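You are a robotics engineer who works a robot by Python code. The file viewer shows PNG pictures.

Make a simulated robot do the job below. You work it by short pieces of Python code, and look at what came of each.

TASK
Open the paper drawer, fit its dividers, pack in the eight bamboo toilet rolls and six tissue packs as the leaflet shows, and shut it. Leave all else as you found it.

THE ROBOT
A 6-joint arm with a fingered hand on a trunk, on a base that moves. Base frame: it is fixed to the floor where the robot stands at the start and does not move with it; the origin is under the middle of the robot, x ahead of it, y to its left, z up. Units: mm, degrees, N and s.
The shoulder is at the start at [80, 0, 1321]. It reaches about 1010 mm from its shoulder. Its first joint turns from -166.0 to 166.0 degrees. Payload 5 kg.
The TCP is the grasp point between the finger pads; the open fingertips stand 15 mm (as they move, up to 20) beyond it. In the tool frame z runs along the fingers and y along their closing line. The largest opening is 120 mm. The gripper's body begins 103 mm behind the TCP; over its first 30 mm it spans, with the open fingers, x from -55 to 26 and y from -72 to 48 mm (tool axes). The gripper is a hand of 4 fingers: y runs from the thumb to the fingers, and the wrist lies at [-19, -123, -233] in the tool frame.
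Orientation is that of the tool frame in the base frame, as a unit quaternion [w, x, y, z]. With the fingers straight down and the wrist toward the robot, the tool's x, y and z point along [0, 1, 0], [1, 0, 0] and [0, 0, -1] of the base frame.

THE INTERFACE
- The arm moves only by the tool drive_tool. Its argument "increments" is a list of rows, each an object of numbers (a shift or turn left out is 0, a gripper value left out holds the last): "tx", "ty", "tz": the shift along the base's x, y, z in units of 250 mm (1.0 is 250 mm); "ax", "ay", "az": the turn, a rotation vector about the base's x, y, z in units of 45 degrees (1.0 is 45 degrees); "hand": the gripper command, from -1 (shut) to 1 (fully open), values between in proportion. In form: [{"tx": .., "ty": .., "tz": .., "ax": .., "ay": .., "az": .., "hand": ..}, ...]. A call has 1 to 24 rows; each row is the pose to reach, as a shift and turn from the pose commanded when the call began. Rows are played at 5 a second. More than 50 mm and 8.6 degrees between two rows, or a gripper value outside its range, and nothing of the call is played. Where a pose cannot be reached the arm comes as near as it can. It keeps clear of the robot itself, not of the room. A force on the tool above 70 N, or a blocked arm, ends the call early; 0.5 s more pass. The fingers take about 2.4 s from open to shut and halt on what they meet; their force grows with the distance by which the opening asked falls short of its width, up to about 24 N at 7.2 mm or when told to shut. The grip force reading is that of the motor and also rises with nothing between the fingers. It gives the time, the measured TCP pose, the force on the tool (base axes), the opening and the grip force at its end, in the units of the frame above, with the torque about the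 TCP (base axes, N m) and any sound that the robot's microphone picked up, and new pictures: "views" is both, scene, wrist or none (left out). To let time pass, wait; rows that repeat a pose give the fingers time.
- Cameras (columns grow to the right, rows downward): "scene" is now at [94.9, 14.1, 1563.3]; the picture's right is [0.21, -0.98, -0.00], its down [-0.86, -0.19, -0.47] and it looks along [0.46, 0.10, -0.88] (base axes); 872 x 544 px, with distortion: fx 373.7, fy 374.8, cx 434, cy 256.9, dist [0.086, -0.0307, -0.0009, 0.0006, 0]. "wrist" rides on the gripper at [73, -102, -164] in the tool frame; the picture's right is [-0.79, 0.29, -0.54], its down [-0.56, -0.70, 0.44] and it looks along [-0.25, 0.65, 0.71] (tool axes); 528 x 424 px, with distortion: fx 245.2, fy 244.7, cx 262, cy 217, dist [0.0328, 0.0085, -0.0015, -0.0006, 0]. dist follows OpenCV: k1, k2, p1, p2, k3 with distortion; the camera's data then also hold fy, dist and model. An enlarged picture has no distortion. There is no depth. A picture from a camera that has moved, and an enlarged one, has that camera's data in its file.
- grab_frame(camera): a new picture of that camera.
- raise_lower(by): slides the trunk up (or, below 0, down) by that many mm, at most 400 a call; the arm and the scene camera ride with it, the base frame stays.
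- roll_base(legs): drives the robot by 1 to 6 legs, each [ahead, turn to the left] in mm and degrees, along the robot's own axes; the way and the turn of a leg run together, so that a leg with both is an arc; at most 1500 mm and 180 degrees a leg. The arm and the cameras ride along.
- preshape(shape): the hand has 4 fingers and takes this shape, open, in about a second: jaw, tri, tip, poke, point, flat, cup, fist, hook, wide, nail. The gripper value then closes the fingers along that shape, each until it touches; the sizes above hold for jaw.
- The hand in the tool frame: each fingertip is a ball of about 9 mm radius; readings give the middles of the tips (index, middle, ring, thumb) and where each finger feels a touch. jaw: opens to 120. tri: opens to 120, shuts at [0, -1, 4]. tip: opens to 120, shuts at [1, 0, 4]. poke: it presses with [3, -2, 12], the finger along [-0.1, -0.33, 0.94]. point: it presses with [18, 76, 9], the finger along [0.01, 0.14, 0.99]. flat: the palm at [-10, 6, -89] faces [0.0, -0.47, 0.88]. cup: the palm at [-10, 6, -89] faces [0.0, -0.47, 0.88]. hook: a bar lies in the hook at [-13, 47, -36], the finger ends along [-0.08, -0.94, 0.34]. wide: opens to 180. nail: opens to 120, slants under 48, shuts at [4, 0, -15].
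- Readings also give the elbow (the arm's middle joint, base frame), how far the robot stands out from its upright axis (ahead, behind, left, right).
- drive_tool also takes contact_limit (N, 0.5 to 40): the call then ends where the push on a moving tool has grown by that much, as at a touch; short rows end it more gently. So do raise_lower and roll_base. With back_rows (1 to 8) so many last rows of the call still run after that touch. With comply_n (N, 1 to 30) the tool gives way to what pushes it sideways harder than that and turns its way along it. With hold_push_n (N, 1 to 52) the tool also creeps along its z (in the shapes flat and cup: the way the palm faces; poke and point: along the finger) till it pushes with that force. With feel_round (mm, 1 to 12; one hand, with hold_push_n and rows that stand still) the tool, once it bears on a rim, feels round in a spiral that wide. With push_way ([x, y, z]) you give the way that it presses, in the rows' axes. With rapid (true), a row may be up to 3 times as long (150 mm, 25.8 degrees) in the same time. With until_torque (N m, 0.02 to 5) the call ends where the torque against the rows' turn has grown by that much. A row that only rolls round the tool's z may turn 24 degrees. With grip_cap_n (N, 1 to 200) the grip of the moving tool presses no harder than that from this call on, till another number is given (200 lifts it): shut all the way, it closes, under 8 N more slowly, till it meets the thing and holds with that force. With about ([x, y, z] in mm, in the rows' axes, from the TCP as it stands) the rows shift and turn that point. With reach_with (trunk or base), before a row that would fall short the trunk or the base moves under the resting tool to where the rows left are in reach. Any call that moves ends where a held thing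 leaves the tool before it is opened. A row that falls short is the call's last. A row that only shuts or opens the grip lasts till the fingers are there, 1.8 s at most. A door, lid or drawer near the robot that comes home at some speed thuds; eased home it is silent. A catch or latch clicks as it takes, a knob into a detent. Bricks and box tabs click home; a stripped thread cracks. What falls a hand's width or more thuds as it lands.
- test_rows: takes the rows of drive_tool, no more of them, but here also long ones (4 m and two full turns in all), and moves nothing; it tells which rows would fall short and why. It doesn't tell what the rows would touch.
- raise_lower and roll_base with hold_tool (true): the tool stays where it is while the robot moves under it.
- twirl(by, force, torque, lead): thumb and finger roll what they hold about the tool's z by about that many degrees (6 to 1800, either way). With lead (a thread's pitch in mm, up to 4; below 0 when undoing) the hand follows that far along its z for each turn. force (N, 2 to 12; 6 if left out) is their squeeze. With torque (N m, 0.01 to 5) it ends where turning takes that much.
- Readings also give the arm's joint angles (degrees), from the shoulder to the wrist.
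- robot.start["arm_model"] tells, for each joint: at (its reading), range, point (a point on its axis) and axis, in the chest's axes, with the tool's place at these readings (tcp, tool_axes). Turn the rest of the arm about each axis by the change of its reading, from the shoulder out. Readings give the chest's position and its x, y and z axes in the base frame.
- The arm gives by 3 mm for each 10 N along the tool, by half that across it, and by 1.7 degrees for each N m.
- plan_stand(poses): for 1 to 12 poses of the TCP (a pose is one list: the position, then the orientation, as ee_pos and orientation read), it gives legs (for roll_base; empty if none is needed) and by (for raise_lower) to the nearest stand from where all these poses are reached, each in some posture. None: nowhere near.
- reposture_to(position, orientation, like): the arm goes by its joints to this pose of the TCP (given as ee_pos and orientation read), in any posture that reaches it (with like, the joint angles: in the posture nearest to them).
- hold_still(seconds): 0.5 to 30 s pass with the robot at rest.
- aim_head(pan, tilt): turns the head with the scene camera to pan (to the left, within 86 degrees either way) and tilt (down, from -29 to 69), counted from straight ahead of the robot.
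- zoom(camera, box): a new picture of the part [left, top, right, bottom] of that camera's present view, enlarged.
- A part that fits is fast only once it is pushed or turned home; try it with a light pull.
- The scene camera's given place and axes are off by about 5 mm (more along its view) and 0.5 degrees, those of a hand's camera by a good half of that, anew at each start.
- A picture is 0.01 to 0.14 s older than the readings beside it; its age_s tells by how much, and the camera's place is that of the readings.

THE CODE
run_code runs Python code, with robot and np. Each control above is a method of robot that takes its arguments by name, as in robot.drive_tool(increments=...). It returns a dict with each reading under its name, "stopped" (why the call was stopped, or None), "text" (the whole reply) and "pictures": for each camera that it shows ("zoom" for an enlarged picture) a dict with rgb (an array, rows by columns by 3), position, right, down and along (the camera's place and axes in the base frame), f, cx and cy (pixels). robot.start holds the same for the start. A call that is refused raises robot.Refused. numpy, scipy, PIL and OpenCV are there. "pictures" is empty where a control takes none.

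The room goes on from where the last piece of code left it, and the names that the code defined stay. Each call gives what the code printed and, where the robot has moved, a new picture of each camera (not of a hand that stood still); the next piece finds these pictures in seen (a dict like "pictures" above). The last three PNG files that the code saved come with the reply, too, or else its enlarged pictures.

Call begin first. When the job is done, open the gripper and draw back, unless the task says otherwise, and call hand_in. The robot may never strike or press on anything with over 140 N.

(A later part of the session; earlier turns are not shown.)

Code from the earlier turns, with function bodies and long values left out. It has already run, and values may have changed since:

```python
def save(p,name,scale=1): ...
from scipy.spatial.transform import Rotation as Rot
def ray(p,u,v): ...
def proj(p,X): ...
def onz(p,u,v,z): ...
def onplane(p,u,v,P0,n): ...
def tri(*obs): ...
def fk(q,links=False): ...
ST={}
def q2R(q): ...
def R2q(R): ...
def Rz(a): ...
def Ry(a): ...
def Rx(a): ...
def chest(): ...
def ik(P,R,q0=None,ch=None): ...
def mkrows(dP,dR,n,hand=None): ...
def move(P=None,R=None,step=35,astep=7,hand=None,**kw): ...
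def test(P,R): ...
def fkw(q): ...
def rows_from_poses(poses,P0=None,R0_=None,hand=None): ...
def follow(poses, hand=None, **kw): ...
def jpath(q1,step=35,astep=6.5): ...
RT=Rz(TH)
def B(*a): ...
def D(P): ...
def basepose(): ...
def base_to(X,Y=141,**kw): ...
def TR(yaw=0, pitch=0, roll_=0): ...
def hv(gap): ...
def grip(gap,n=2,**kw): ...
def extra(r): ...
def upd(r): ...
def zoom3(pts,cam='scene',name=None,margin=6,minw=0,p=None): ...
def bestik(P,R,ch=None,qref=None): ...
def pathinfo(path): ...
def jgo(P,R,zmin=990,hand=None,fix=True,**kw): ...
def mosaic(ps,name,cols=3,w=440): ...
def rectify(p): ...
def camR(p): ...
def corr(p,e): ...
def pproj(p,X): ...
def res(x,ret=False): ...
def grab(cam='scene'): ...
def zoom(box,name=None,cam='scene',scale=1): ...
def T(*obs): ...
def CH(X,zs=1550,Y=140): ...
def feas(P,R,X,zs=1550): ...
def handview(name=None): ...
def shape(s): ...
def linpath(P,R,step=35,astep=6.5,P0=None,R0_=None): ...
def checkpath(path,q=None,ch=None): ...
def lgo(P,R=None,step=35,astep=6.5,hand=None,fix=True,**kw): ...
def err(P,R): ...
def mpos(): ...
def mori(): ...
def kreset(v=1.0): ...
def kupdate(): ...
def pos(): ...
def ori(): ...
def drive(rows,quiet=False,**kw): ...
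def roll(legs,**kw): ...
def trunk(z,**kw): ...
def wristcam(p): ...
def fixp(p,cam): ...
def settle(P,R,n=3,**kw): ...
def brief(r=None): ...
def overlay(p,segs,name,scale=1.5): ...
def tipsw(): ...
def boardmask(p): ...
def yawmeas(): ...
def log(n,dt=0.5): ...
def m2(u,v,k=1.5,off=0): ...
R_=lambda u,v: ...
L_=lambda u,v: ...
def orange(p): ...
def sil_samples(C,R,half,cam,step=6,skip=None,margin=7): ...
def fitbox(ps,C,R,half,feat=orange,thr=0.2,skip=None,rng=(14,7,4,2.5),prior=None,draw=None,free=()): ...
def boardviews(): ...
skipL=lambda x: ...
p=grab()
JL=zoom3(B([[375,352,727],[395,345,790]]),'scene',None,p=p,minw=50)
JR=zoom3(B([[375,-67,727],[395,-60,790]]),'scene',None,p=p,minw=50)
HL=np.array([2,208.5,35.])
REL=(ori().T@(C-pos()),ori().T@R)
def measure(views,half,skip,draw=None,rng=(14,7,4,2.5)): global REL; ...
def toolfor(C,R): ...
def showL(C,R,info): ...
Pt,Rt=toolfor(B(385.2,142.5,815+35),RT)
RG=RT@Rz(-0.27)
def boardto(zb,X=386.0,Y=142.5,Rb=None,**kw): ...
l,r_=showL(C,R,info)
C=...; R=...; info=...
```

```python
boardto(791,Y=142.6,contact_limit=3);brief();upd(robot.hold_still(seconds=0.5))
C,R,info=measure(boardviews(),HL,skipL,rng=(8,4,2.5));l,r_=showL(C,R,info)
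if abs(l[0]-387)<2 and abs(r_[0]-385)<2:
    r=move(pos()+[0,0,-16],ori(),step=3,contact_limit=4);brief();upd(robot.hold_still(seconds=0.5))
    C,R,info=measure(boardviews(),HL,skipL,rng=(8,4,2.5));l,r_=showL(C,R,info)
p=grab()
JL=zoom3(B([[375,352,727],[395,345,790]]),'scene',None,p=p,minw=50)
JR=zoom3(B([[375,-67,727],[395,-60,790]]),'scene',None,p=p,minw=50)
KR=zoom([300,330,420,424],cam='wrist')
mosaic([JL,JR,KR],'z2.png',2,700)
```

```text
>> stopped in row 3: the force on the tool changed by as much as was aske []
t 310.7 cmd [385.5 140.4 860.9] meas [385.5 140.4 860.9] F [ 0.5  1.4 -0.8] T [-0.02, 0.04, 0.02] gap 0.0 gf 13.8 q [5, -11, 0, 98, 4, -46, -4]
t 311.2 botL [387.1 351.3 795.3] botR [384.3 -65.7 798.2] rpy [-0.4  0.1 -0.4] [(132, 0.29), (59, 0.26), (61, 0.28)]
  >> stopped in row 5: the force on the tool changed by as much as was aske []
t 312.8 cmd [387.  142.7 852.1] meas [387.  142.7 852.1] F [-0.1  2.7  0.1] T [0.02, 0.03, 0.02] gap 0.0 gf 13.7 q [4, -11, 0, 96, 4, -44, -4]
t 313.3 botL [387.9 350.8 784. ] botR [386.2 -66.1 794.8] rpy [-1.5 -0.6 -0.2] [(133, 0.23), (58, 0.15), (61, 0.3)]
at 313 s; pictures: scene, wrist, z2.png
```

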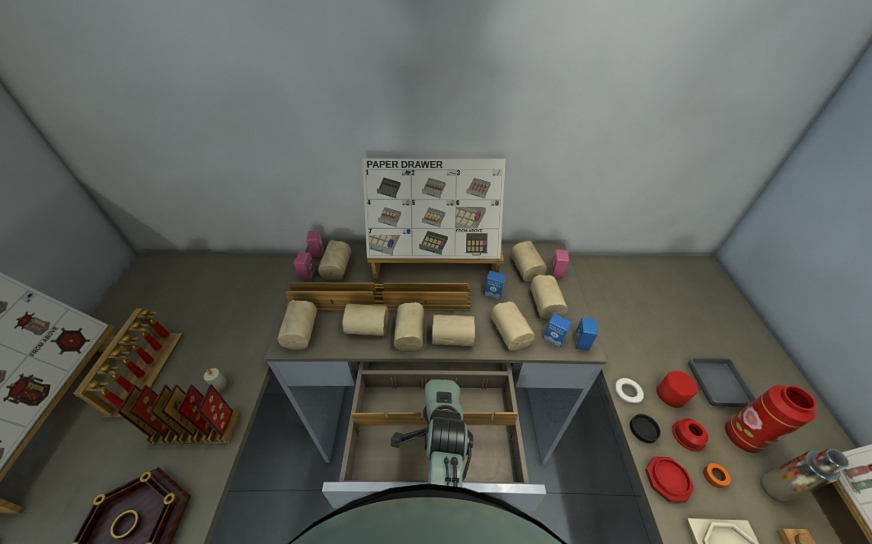

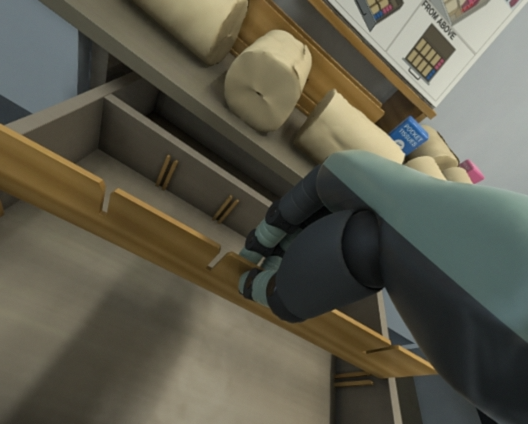

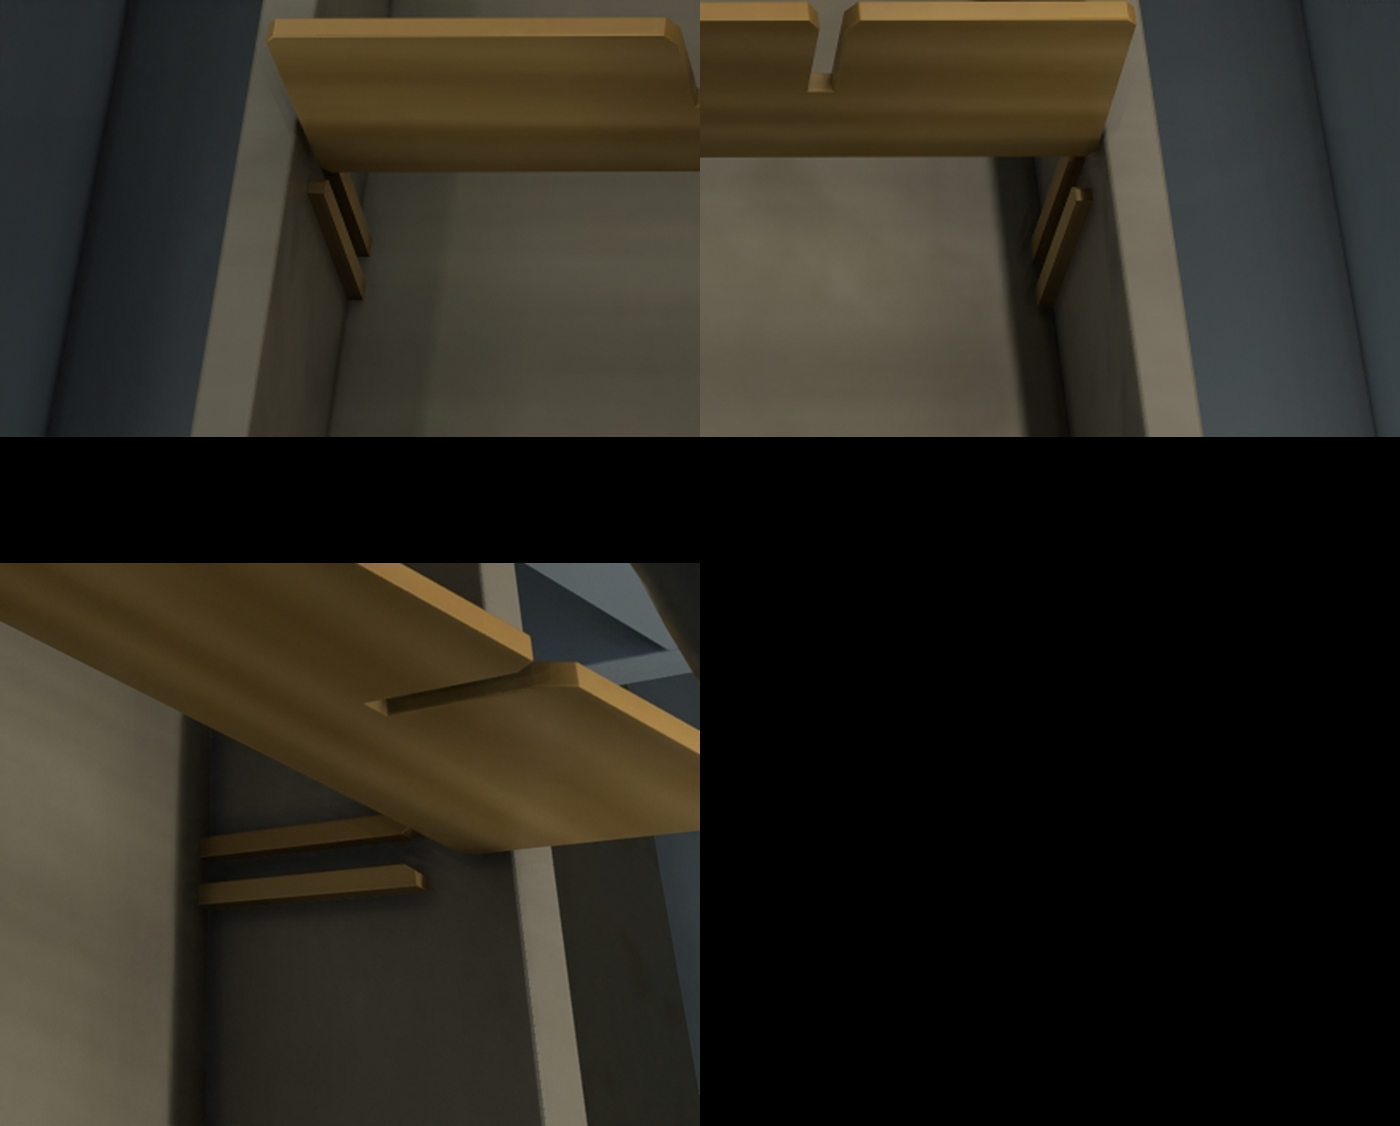

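```python
move(pos()+B(0,1.3,0),ori());upd(robot.hold_still(seconds=0.5));brief();print(ST['mean force'])
C,R,info=measure(boardviews(),HL,skipL,rng=(8,4,2.5));l,r_=showL(C,R,info)
Yb=(l[1]+r_[1])/2
boardto(784,Y=Yb,contact_limit=4);upd(robot.hold_still(seconds=0.5));brief();print(D(ST['mean force']))
C,R,info=measure(boardviews(),HL,skipL,rng=(8,4,2.5));l,r_=showL(C,R,info)
def endviews():
    p=grab()
    JL=zoom3(B([[375,352,727],[395,345,790]]),'scene',None,p=p,minw=50)
    JR=zoom3(B([[375,-67,727],[395,-60,790]]),'scene',None,p=p,minw=50)
    KR=zoom([300,330,420,424],cam='wrist')
    mosaic([JL,JR,KR],'z2.png',3,520)
endviews()
```

```text
t 314.3 cmd [387.  144.  852.1] meas [386.  142.4 851.4] F [ 0.3  2.7 -0.6] T [-0.02, -0.01, -0.01] gap 0.0 gf 13.8 q [4, -11, 0, 97, 4, -44, -4]
[0.65, 2.18, -0.12]
t 314.3 botL [387.2 350.7 784. ] botR [386.8 -66.2 794.3] rpy [-1.4 -0.5 -0.1] [(133, 0.21), (59, 0.08), (61, 0.22)]
  >> stopped in row 3: the force on the tool changed by as much as was aske []
t 316.0 cmd [385.6 142.2 850.1] meas [385.8 142.2 850.1] F [0.3 2.7 0.2] T [-0.02, -0.0, 0.01] gap 0.0 gf 13.8 q [5, -11, 0, 96, 6, -44, -5]
[0.6 4.6 0.6]
t 316.0 botL [388.7 350.2 774.3] botR [384.1 -66.1 797.9] rpy [-3.2 -0.3 -0.6] [(130, 0.59), (60, 0.25), (58, 0.17)]
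at 316 s; pictures: scene, wrist, z2.png
```

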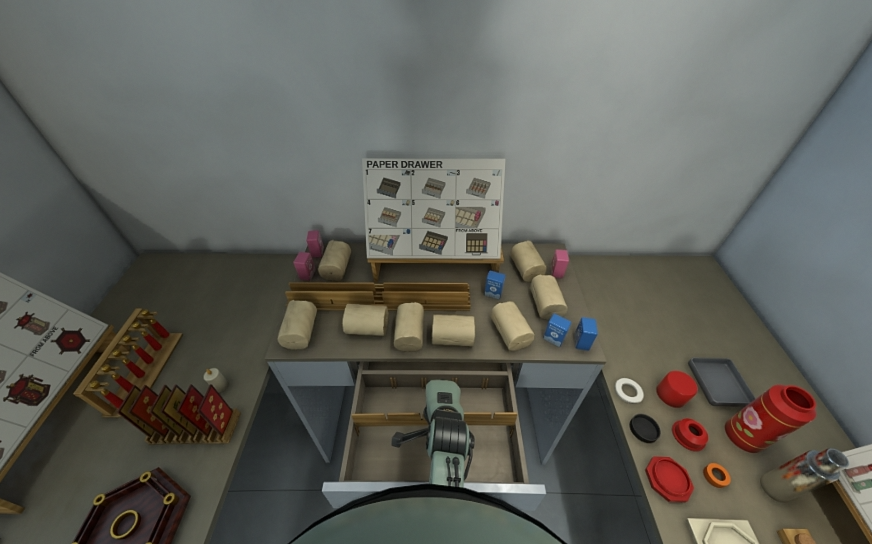

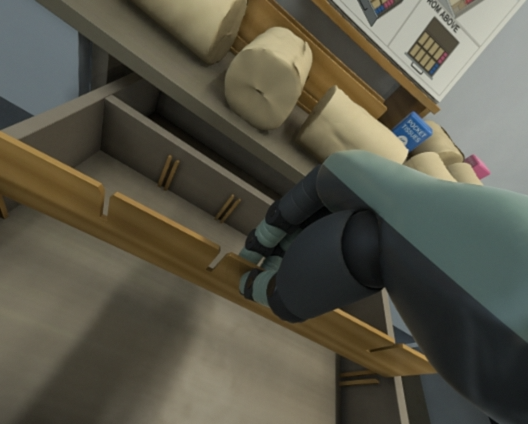

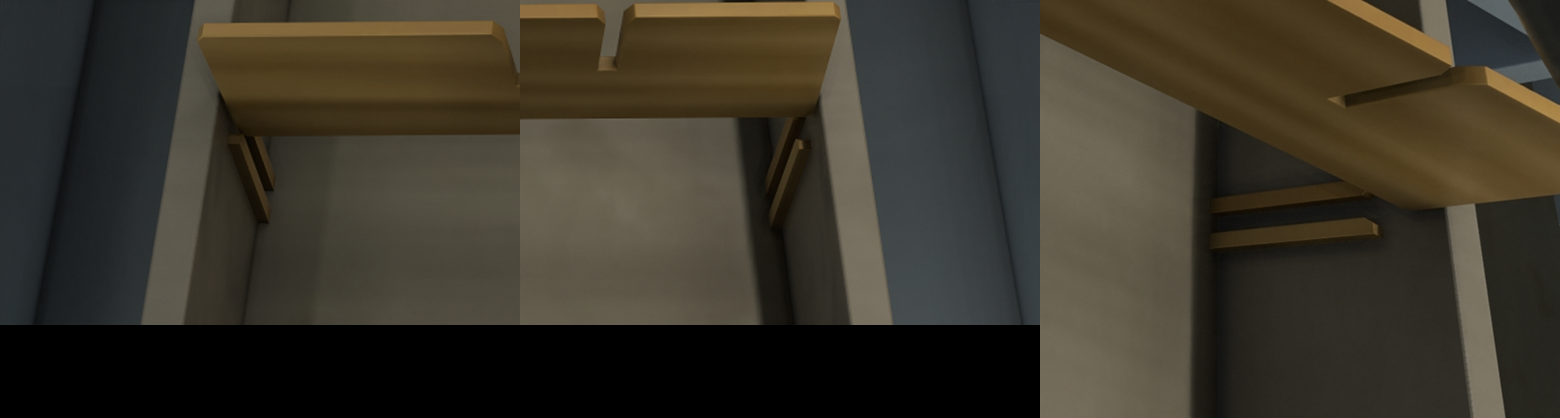

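```python
def mf(t=0.5):
    upd(robot.hold_still(seconds=t));return D(np.array(ST['mean force'],float))
def centerY(maxn=4,tol=0.7):
    for i in range(maxn):
        f=mf()
        if abs(f[1])<tol: break
        move(pos()+B(0,np.clip(f[1]*0.45,-1.5,1.5)+0.2*np.sign(f[1]),0),ori())
    print('   f',f,'cmd',D(pos()));return f
centerY()
C,R,info=measure(boardviews(),HL,skipL,rng=(8,4,2.5));l,r_=showL(C,R,info)
for i in range(2):
    follow(linpath(pos()+[0,0,-3],RT@Rx(1.0)@RT.T@ori(),1.5,0.5),contact_limit=4)
    centerY()
    C,R,info=measure(boardviews(),HL,skipL,rng=(8,4,2.5));l,r_=showL(C,R,info)
endviews()
```

```text
f [ 0.1  0.4 -0.7] cmd [385.7 143.3 849.8]
t 317.5 botL [386.6 352.7 780.9] botR [385.1 -64.2 790.7] rpy [-1.3  0.3 -0.2] [(131, 0.68), (58, 0.28), (59, 0.18)]
   f [-0.2  0.  -1.2] cmd [385.7 142.3 847.2]
t 319.7 botL [387.  352.3 782.4] botR [384.6 -64.7 783.8] rpy [-0.2  0.4 -0.3] [(131, 0.44), (59, 0.27), (60, 0.21)]
   f [-0.3 -0.6 -0.1] cmd [385.4 141.5 844.1]
t 321.7 botL [386.4 353.1 782.1] botR [384.2 -63.8 778.1] rpy [ 0.5  0.6 -0.3] [(130, 0.46), (59, 0.25), (60, 0.22)]
at 322 s; pictures: scene, wrist, z2.png
```

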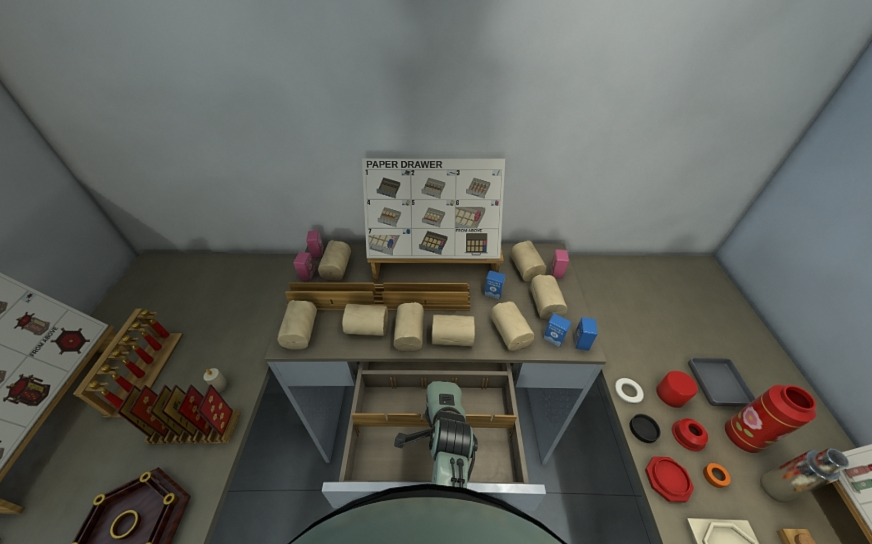

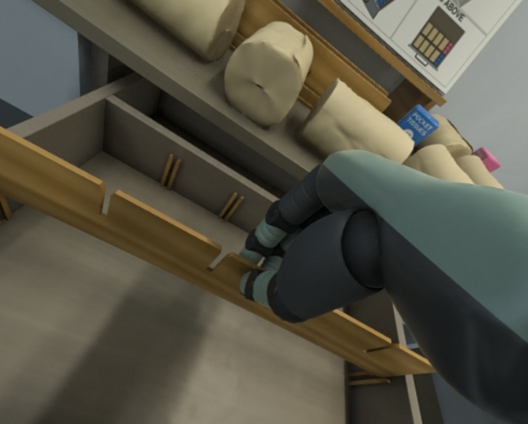

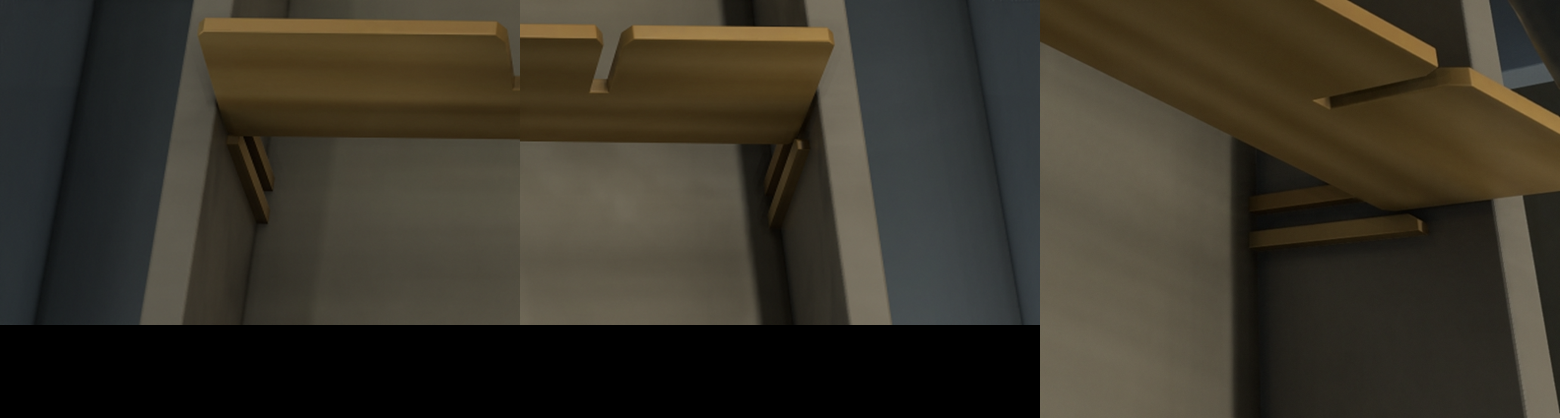

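```python
move(pos()+B(0,-0.7,0),ori())
for i in range(6):
    r=move(pos()+[0,0,-11],ori(),step=2.5,contact_limit=4)
    f=centerY()
    C,R,info=measure(boardviews(),HL,skipL,rng=(8,4,2.5));l,r_=showL(C,R,info)
    if f[2]>1.5 or max(l[2],r_[2])<729 or abs(l[2]-r_[2])>12: break
endviews()
```

```text
f [ 0.3  0.5 -0.7] cmd [385.5 142.5 832.8]
t 325.1 botL [388.4 353.  769.6] botR [383.9 -63.9 766.6] rpy [ 0.4  0.3 -0.6] [(128, 0.9), (60, 0.26), (55, 0.2)]
   f [ 0.2 -0.2 -0.9] cmd [385.2 141.2 821.4]
t 329.9 botL [389.4 352.4 760.1] botR [382.4 -64.4 751.9] rpy [ 1.1  0.9 -0.9] [(127, 1.06), (60, 0.31), (53, 0.13)]
   f [ 0.2  0.1 -0.1] cmd [385.2 141.3 810.4]
t 331.7 botL [390.3 348.4 741.9] botR [384.9 -68.6 740.6] rpy [ 0.2  1.3 -0.7] [(113, 1.78), (62, 0.18), (49, 0.08)]
   f [ 0.  -0.1 -1. ] cmd [385.5 142.2 799.6]
t 336.3 botL [390.7 350.1 732.7] botR [379.9 -66.7 740.8] rpy [-1.1 -0.1 -1.5] [(117, 0.38), (60, 0.34), (54, 0.15)]
   f [ 0.1 -0.5  0.1] cmd [385.5 142.3 788.6]
t 338.3 botL [392.2 348.3 713.4] botR [379.7 -67.8 736.2] rpy [-3.1  0.  -1.7] [(114, 0.5), (61, 0.35), (54, 0.18)]
at 338 s; pictures: scene, wrist, z2.png
```

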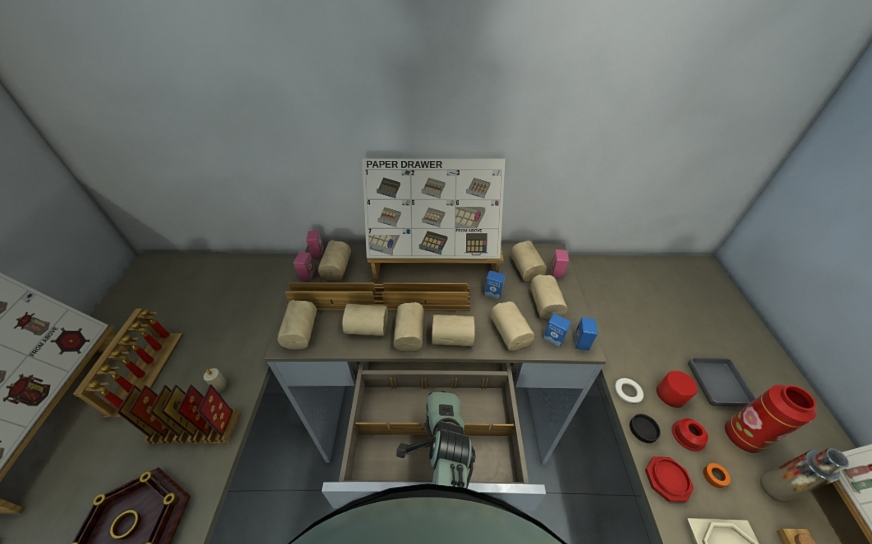

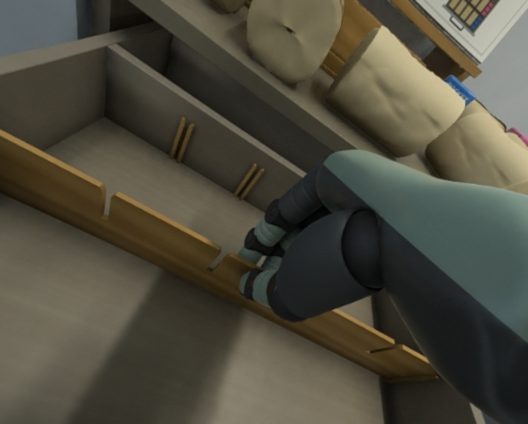

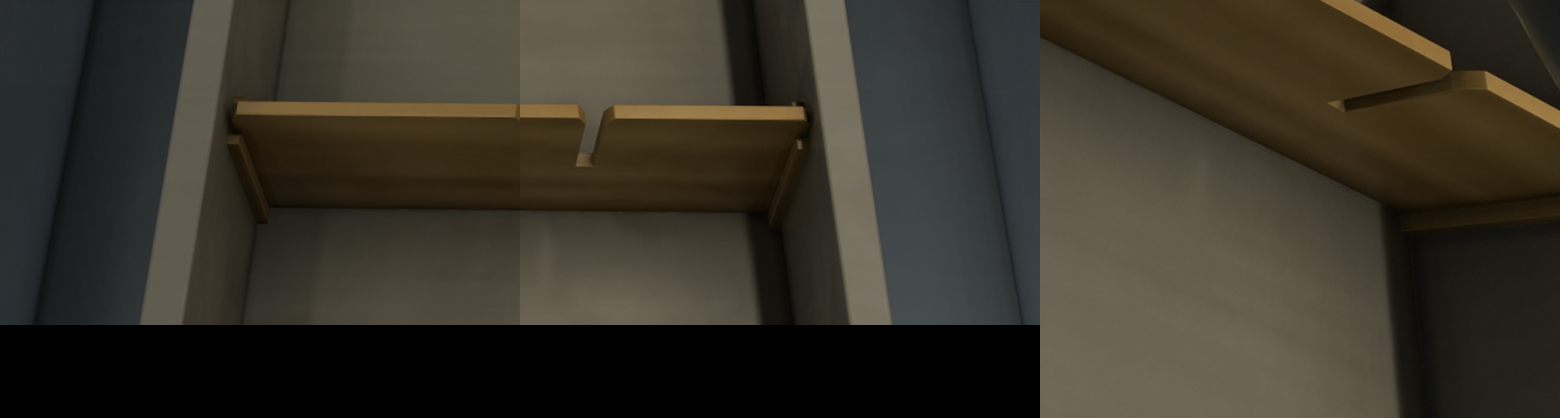

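```python
r=move(pos()+[0,0,-5],ori(),step=1,contact_limit=3);print(mf());brief()
move(pos()+[0,0,1],ori())
grip(24,2);brief()
move(pos()+[0,0,90],ori(),step=15)
lgo(B(330,290,900),TR(-60,0));brief()
K0=grab('wrist');save(K0,'z1.png',2)
F1=zoom([315,350,555,500],'z2.png')
```

```text
>> stopped in row 4: the force on the tool changed by as much as was aske []
[0.3 0.4 1.1]
t 340.1 cmd [385.9 142.3 788.5] meas [386.1 142.2 788.5] F [0.3 0.1 1.3] T [-0.03, 0.02, -0.01] gap 0.0 gf 14.2 q [6, -8, 0, 83, 11, -34, -10]
t 342.1 cmd [386.  142.3 789.2] meas [386.3 142.6 789.1] F [-0.4  0.2  0.7] T [0.01, 0.01, -0.01] gap 25.1 gf 0.1 q [6, -8, 0, 83, 11, -34, -9]
t 346.4 cmd [330.4 289.9 900. ] meas [331.4 289.6 900. ] F [ 0.  -0.3  0.5] T [0.0, -0.01, -0.01] gap 25.2 gf 0.0 q [-39, 1, 0, 94, -37, -100, 94]
at 346 s; pictures: scene, wrist, z1.png, z2.png
```

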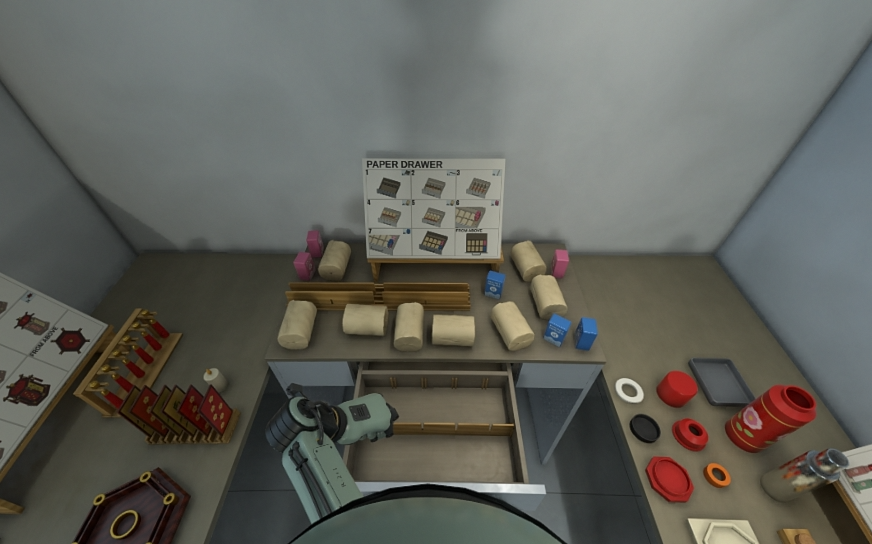

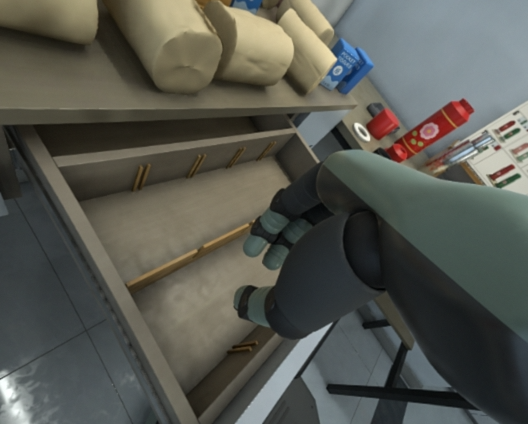

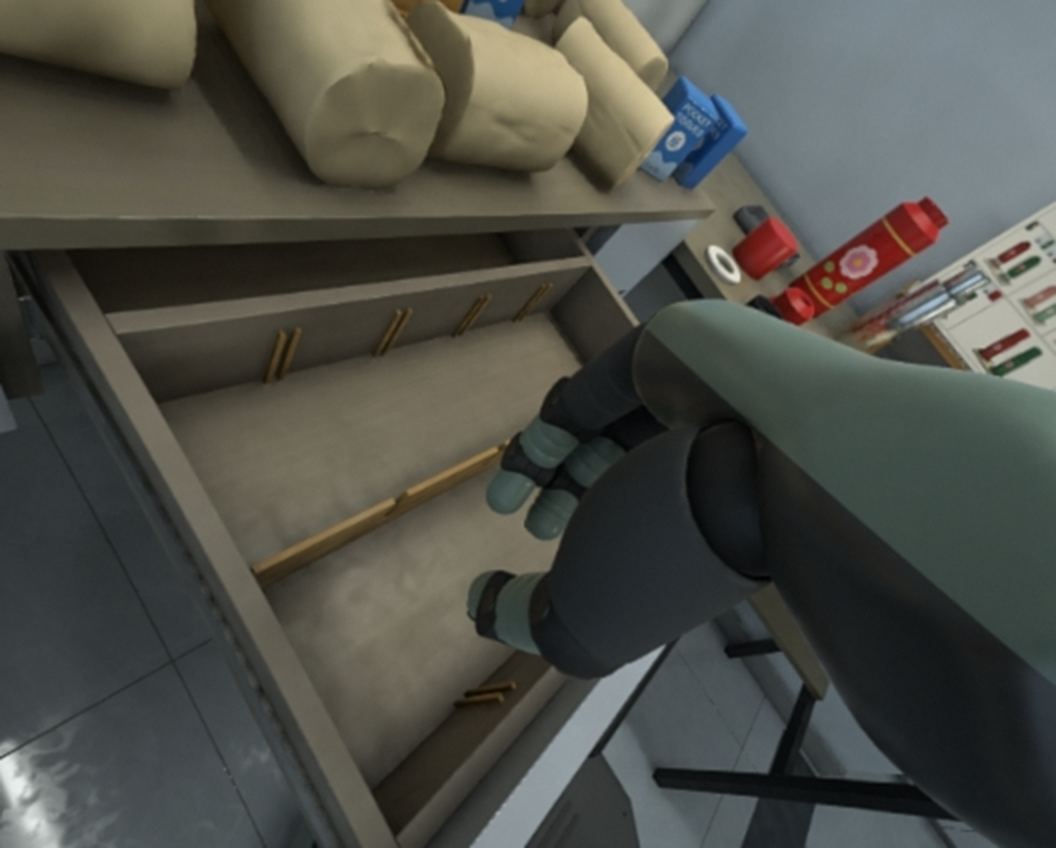

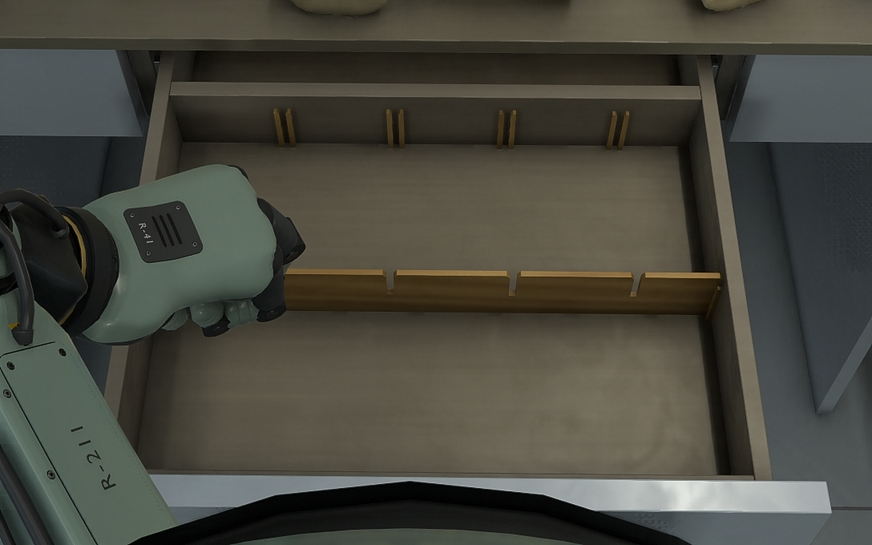

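```python
def carry(X=420,Y=150,z=1035,R=None):
    lgo(B(X,Y,z),TR(-0.3,5) if R is None else R,fix=False)
lgo(B(380,200,1000),TR(-20,5),fix=False);carry()
base_to(50)
RS=TR(-0.3,5)
def rowX(row,Y): return {1:713.6,2:748.6}[row]+(Y-125)*0.0055
def hover_board(row,Y):
    P=B(rowX(row,Y)-3,Y,985)
    lgo(B(rowX(row,Y)-3,Y,1010),RS,hand=hv(13),fix=False);lgo(P,RS,fix=False);settle(P,RS,2);brief()
    H0=zoom([40,150,440,424],cam='wrist')
    segs=[B([[rowX(row,y)+s*2,y,936.5] for y in (Y-130,Y+130)]) for s in(-1,1)]+[B([[rowX(row,Y)-2,Y+s*3,901.5] for s in(-1,1)])]
    overlay(H0,segs+[[t] for t in tipsw()],'z1.png',2.5)
hover_board(2,460.5)
```

```text
desk frame (array([ 52., 145.]), 1.5)
t 358.6 cmd [747.4 460.4 985.2] meas [747.2 460.  985.9] F [ 0.9  0.  -0.3] T [0.01, -0.03, -0.01] gap 13.6 gf 0.0 q [-30, 27, 0, 71, -24, -62, 36]
at 359 s; pictures: scene, wrist, z1.png
```

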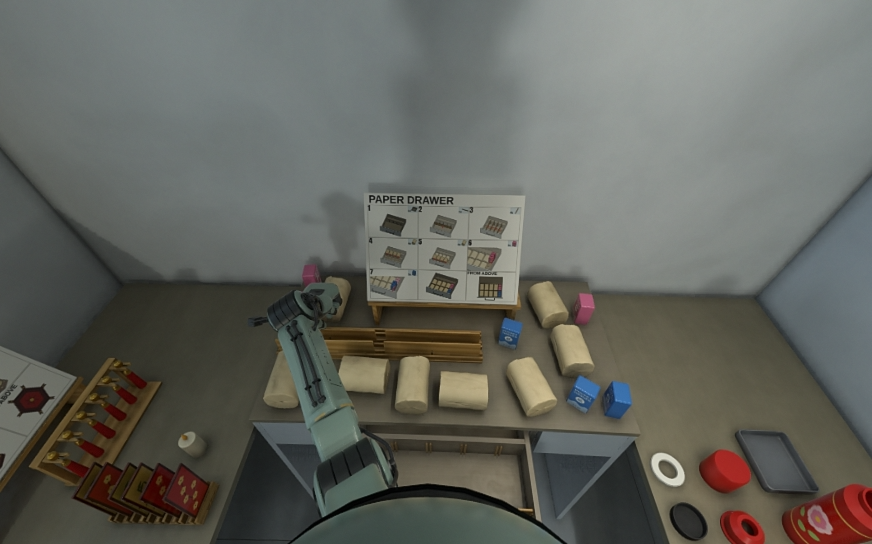

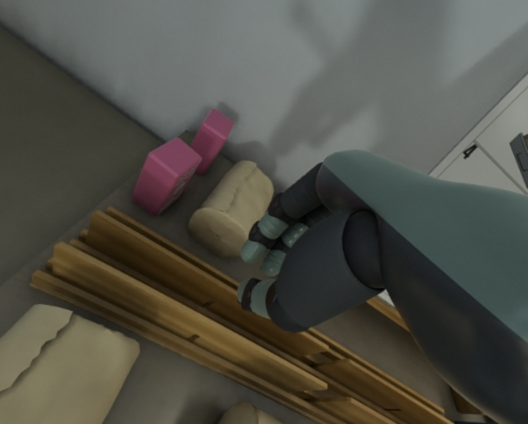

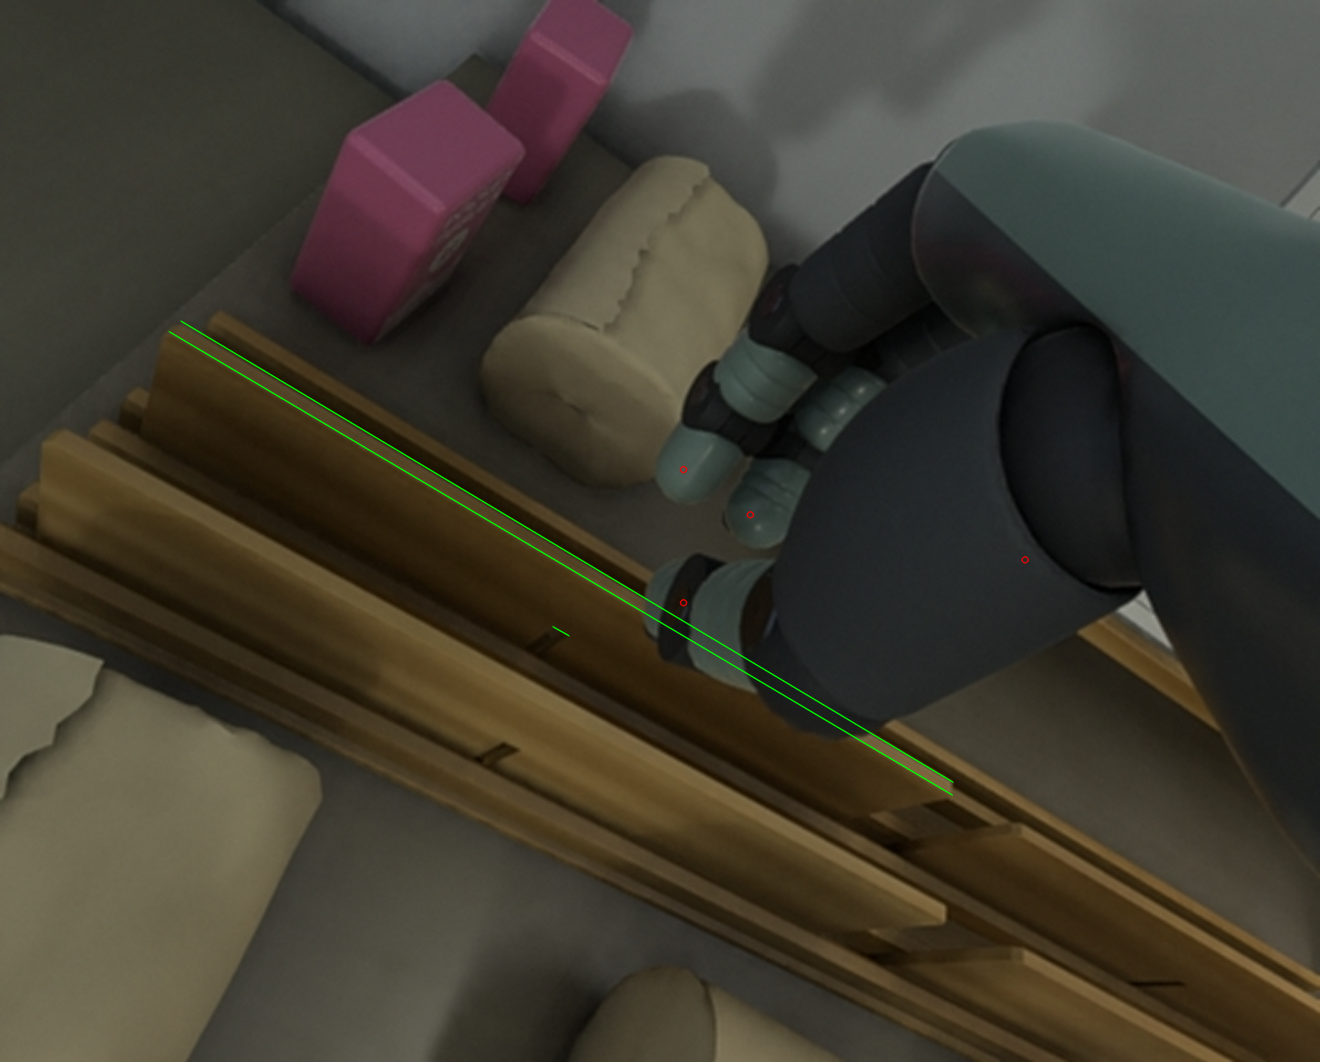

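```python
HS=np.array([2,130.5,35.])
def pick_board(row,Y,dx=0):
    global REL
    X=rowX(row,Y)+dx
    move(B(X,Y,952),RS,step=10,contact_limit=3)
    r=move(B(X,Y,930.5),RS,step=3,contact_limit=3);brief()
    if r['stopped']: raise Exception('touch on descent')
    r=grip(0,2,grip_cap_n=14);brief();print(ST['fingertips'],ST.get('touch'))
    Cb=B(rowX(row,Y),Y,901.5);REL=(ori().T@(Cb-pos()),ori().T@RG)
    r=move(pos()+[0,0,24],RS,step=3,contact_limit=4);brief()
    if r['stopped']: raise Exception('touch on lift')
    move(pos()+B(-4,0,78),RS,step=10)
def bring_board(Ys,yaw):
    lgo(B(570,150,1035),RS,step=25,fix=False)
    base_to(-130);brief()
    lgo(B(386,(150+Ys)/2,990),TR(yaw*0.3,5),step=25,astep=5,fix=False)
    lgo(B(386,Ys,925),TR(yaw-0.3,5),step=25,astep=5,fix=False);brief()
pick_board(2,460.5)
bring_board(264.5,90)
```

```text
t 362.4 cmd [750.4 460.6 930.5] meas [749.9 460.9 930.4] F [0.2 0.5 1.1] T [0.01, 0.02, 0.01] gap 13.6 gf 0.0 q [-30, 28, 0, 60, -26, -53, 41]
t 363.7 cmd [750.4 460.6 930.5] meas [749.8 460.9 930.2] F [ 1.1 -0.1  0. ] T [0.04, 0.02, -0.03] gap 1.3 gf 14.5 q [-30, 28, 0, 60, -26, -53, 41]
[[11.9, 8.0, 4.7], [-12.5, 8.0, 3.6], [-33.4, -7.9, -70.3], [-0.3, -10.2, 3.0]] [[12.0, 0.8, 3.8], [-12.2, 1.6, 3.7], None, [-0.6, -2.7, 2.7]]
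t 365.6 cmd [750.2 460.6 954.6] meas [749.4 460.8 954.9] F [-0.   0.3 -0.3] T [0.02, -0.01, 0.0] gap 1.2 gf 13.7 q [-30, 27, 0, 65, -25, -57, 39]
desk frame (array([-131.,  137.]), 1.6999999999999993)
t 373.1 cmd [ 386.5  144.6 1036.5] meas [ 386.5  144.6 1036.5] F [-0.5  0.4 -0.7] T [-0.01, -0.03, 0.04] gap 0.5 gf 13.7 q [5, -9, 0, 125, 2, -75, -2]
t 378.0 cmd [386.7 264.5 924.7] meas [388.  264.4 924.3] F [ 0.7  0.1 -0.8] T [-0.02, 0.02, -0.03] gap 0.5 gf 14.0 q [4, 11, 0, 84, 42, -95, -88]
at 378 s; pictures: scene, wrist
```

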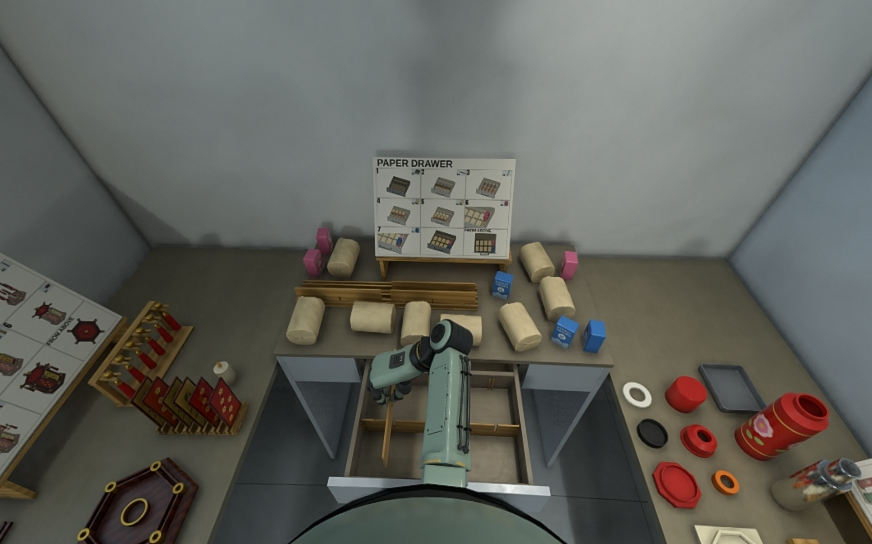

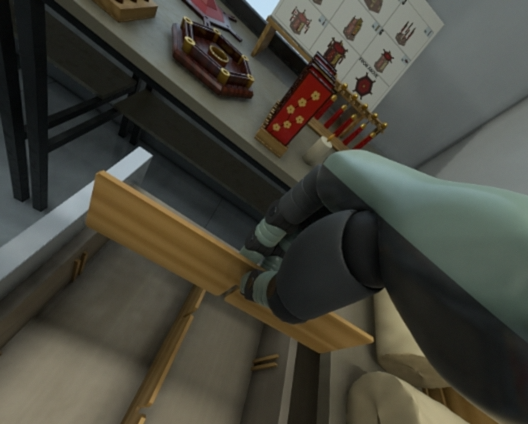

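```python
def sviews():
    C=pos()+ori()@REL[0];R=ori()@REL[1]
    pts=C+np.array([[0,sy*135,sz*40] for sy in(-1,1) for sz in (-1,1)])@R.T
    return [zoom3(pts,minw=120),zoom([60,140,270,330],cam='wrist'),zoom([240,270,420,400],cam='wrist')]
skipS=lambda x: x[2]<0 and abs(x[1])<9
def showS(C,R,info):
    e=[D(C+R@[0,s*130.5,-35]) for s in(-1,1)];e.sort(key=lambda v:v[0])
    Rl=RT.T@R;zb=Rl[:,2];yb=Rl[:,1]*np.sign(Rl[0,1])
    print('t',ST['clock'],'botFront',e[0],'botBack',e[1],'lean(top to +Y) %.1f'%np.degrees(np.arcsin(zb[1])),info)
    return e
upd(robot.hold_still(seconds=0.5))
C,R,info=measure(sviews(),HS,skipS,'z1.png');showS(C,R,info)
p=grab('wrist')
Ka=zoom3(B([[254,264,730],[254,264,800]]),'wrist',p=p,minw=88)
Kb=zoom3(B([[386,264,760],[386,264,800]]),'wrist',p=p,minw=88)
Kc=zoom3(B([[518,264,730],[518,264,800]]),'wrist',p=p,minw=88)
mosaic([Ka,Kb,Kc],'z2.png',3,528)
F1=zoom([325,350,565,500],'z3.png')
```

```text
t 378.5 botFront [256.  261.7 861.7] botBack [517.  265.4 861.9] lean(top to +Y) 0.1 [(56, 0.64), (68, 0.09), (46, 0.1)]
at 379 s; pictures: scene, wrist, z1.png, z2.png, z3.png
```

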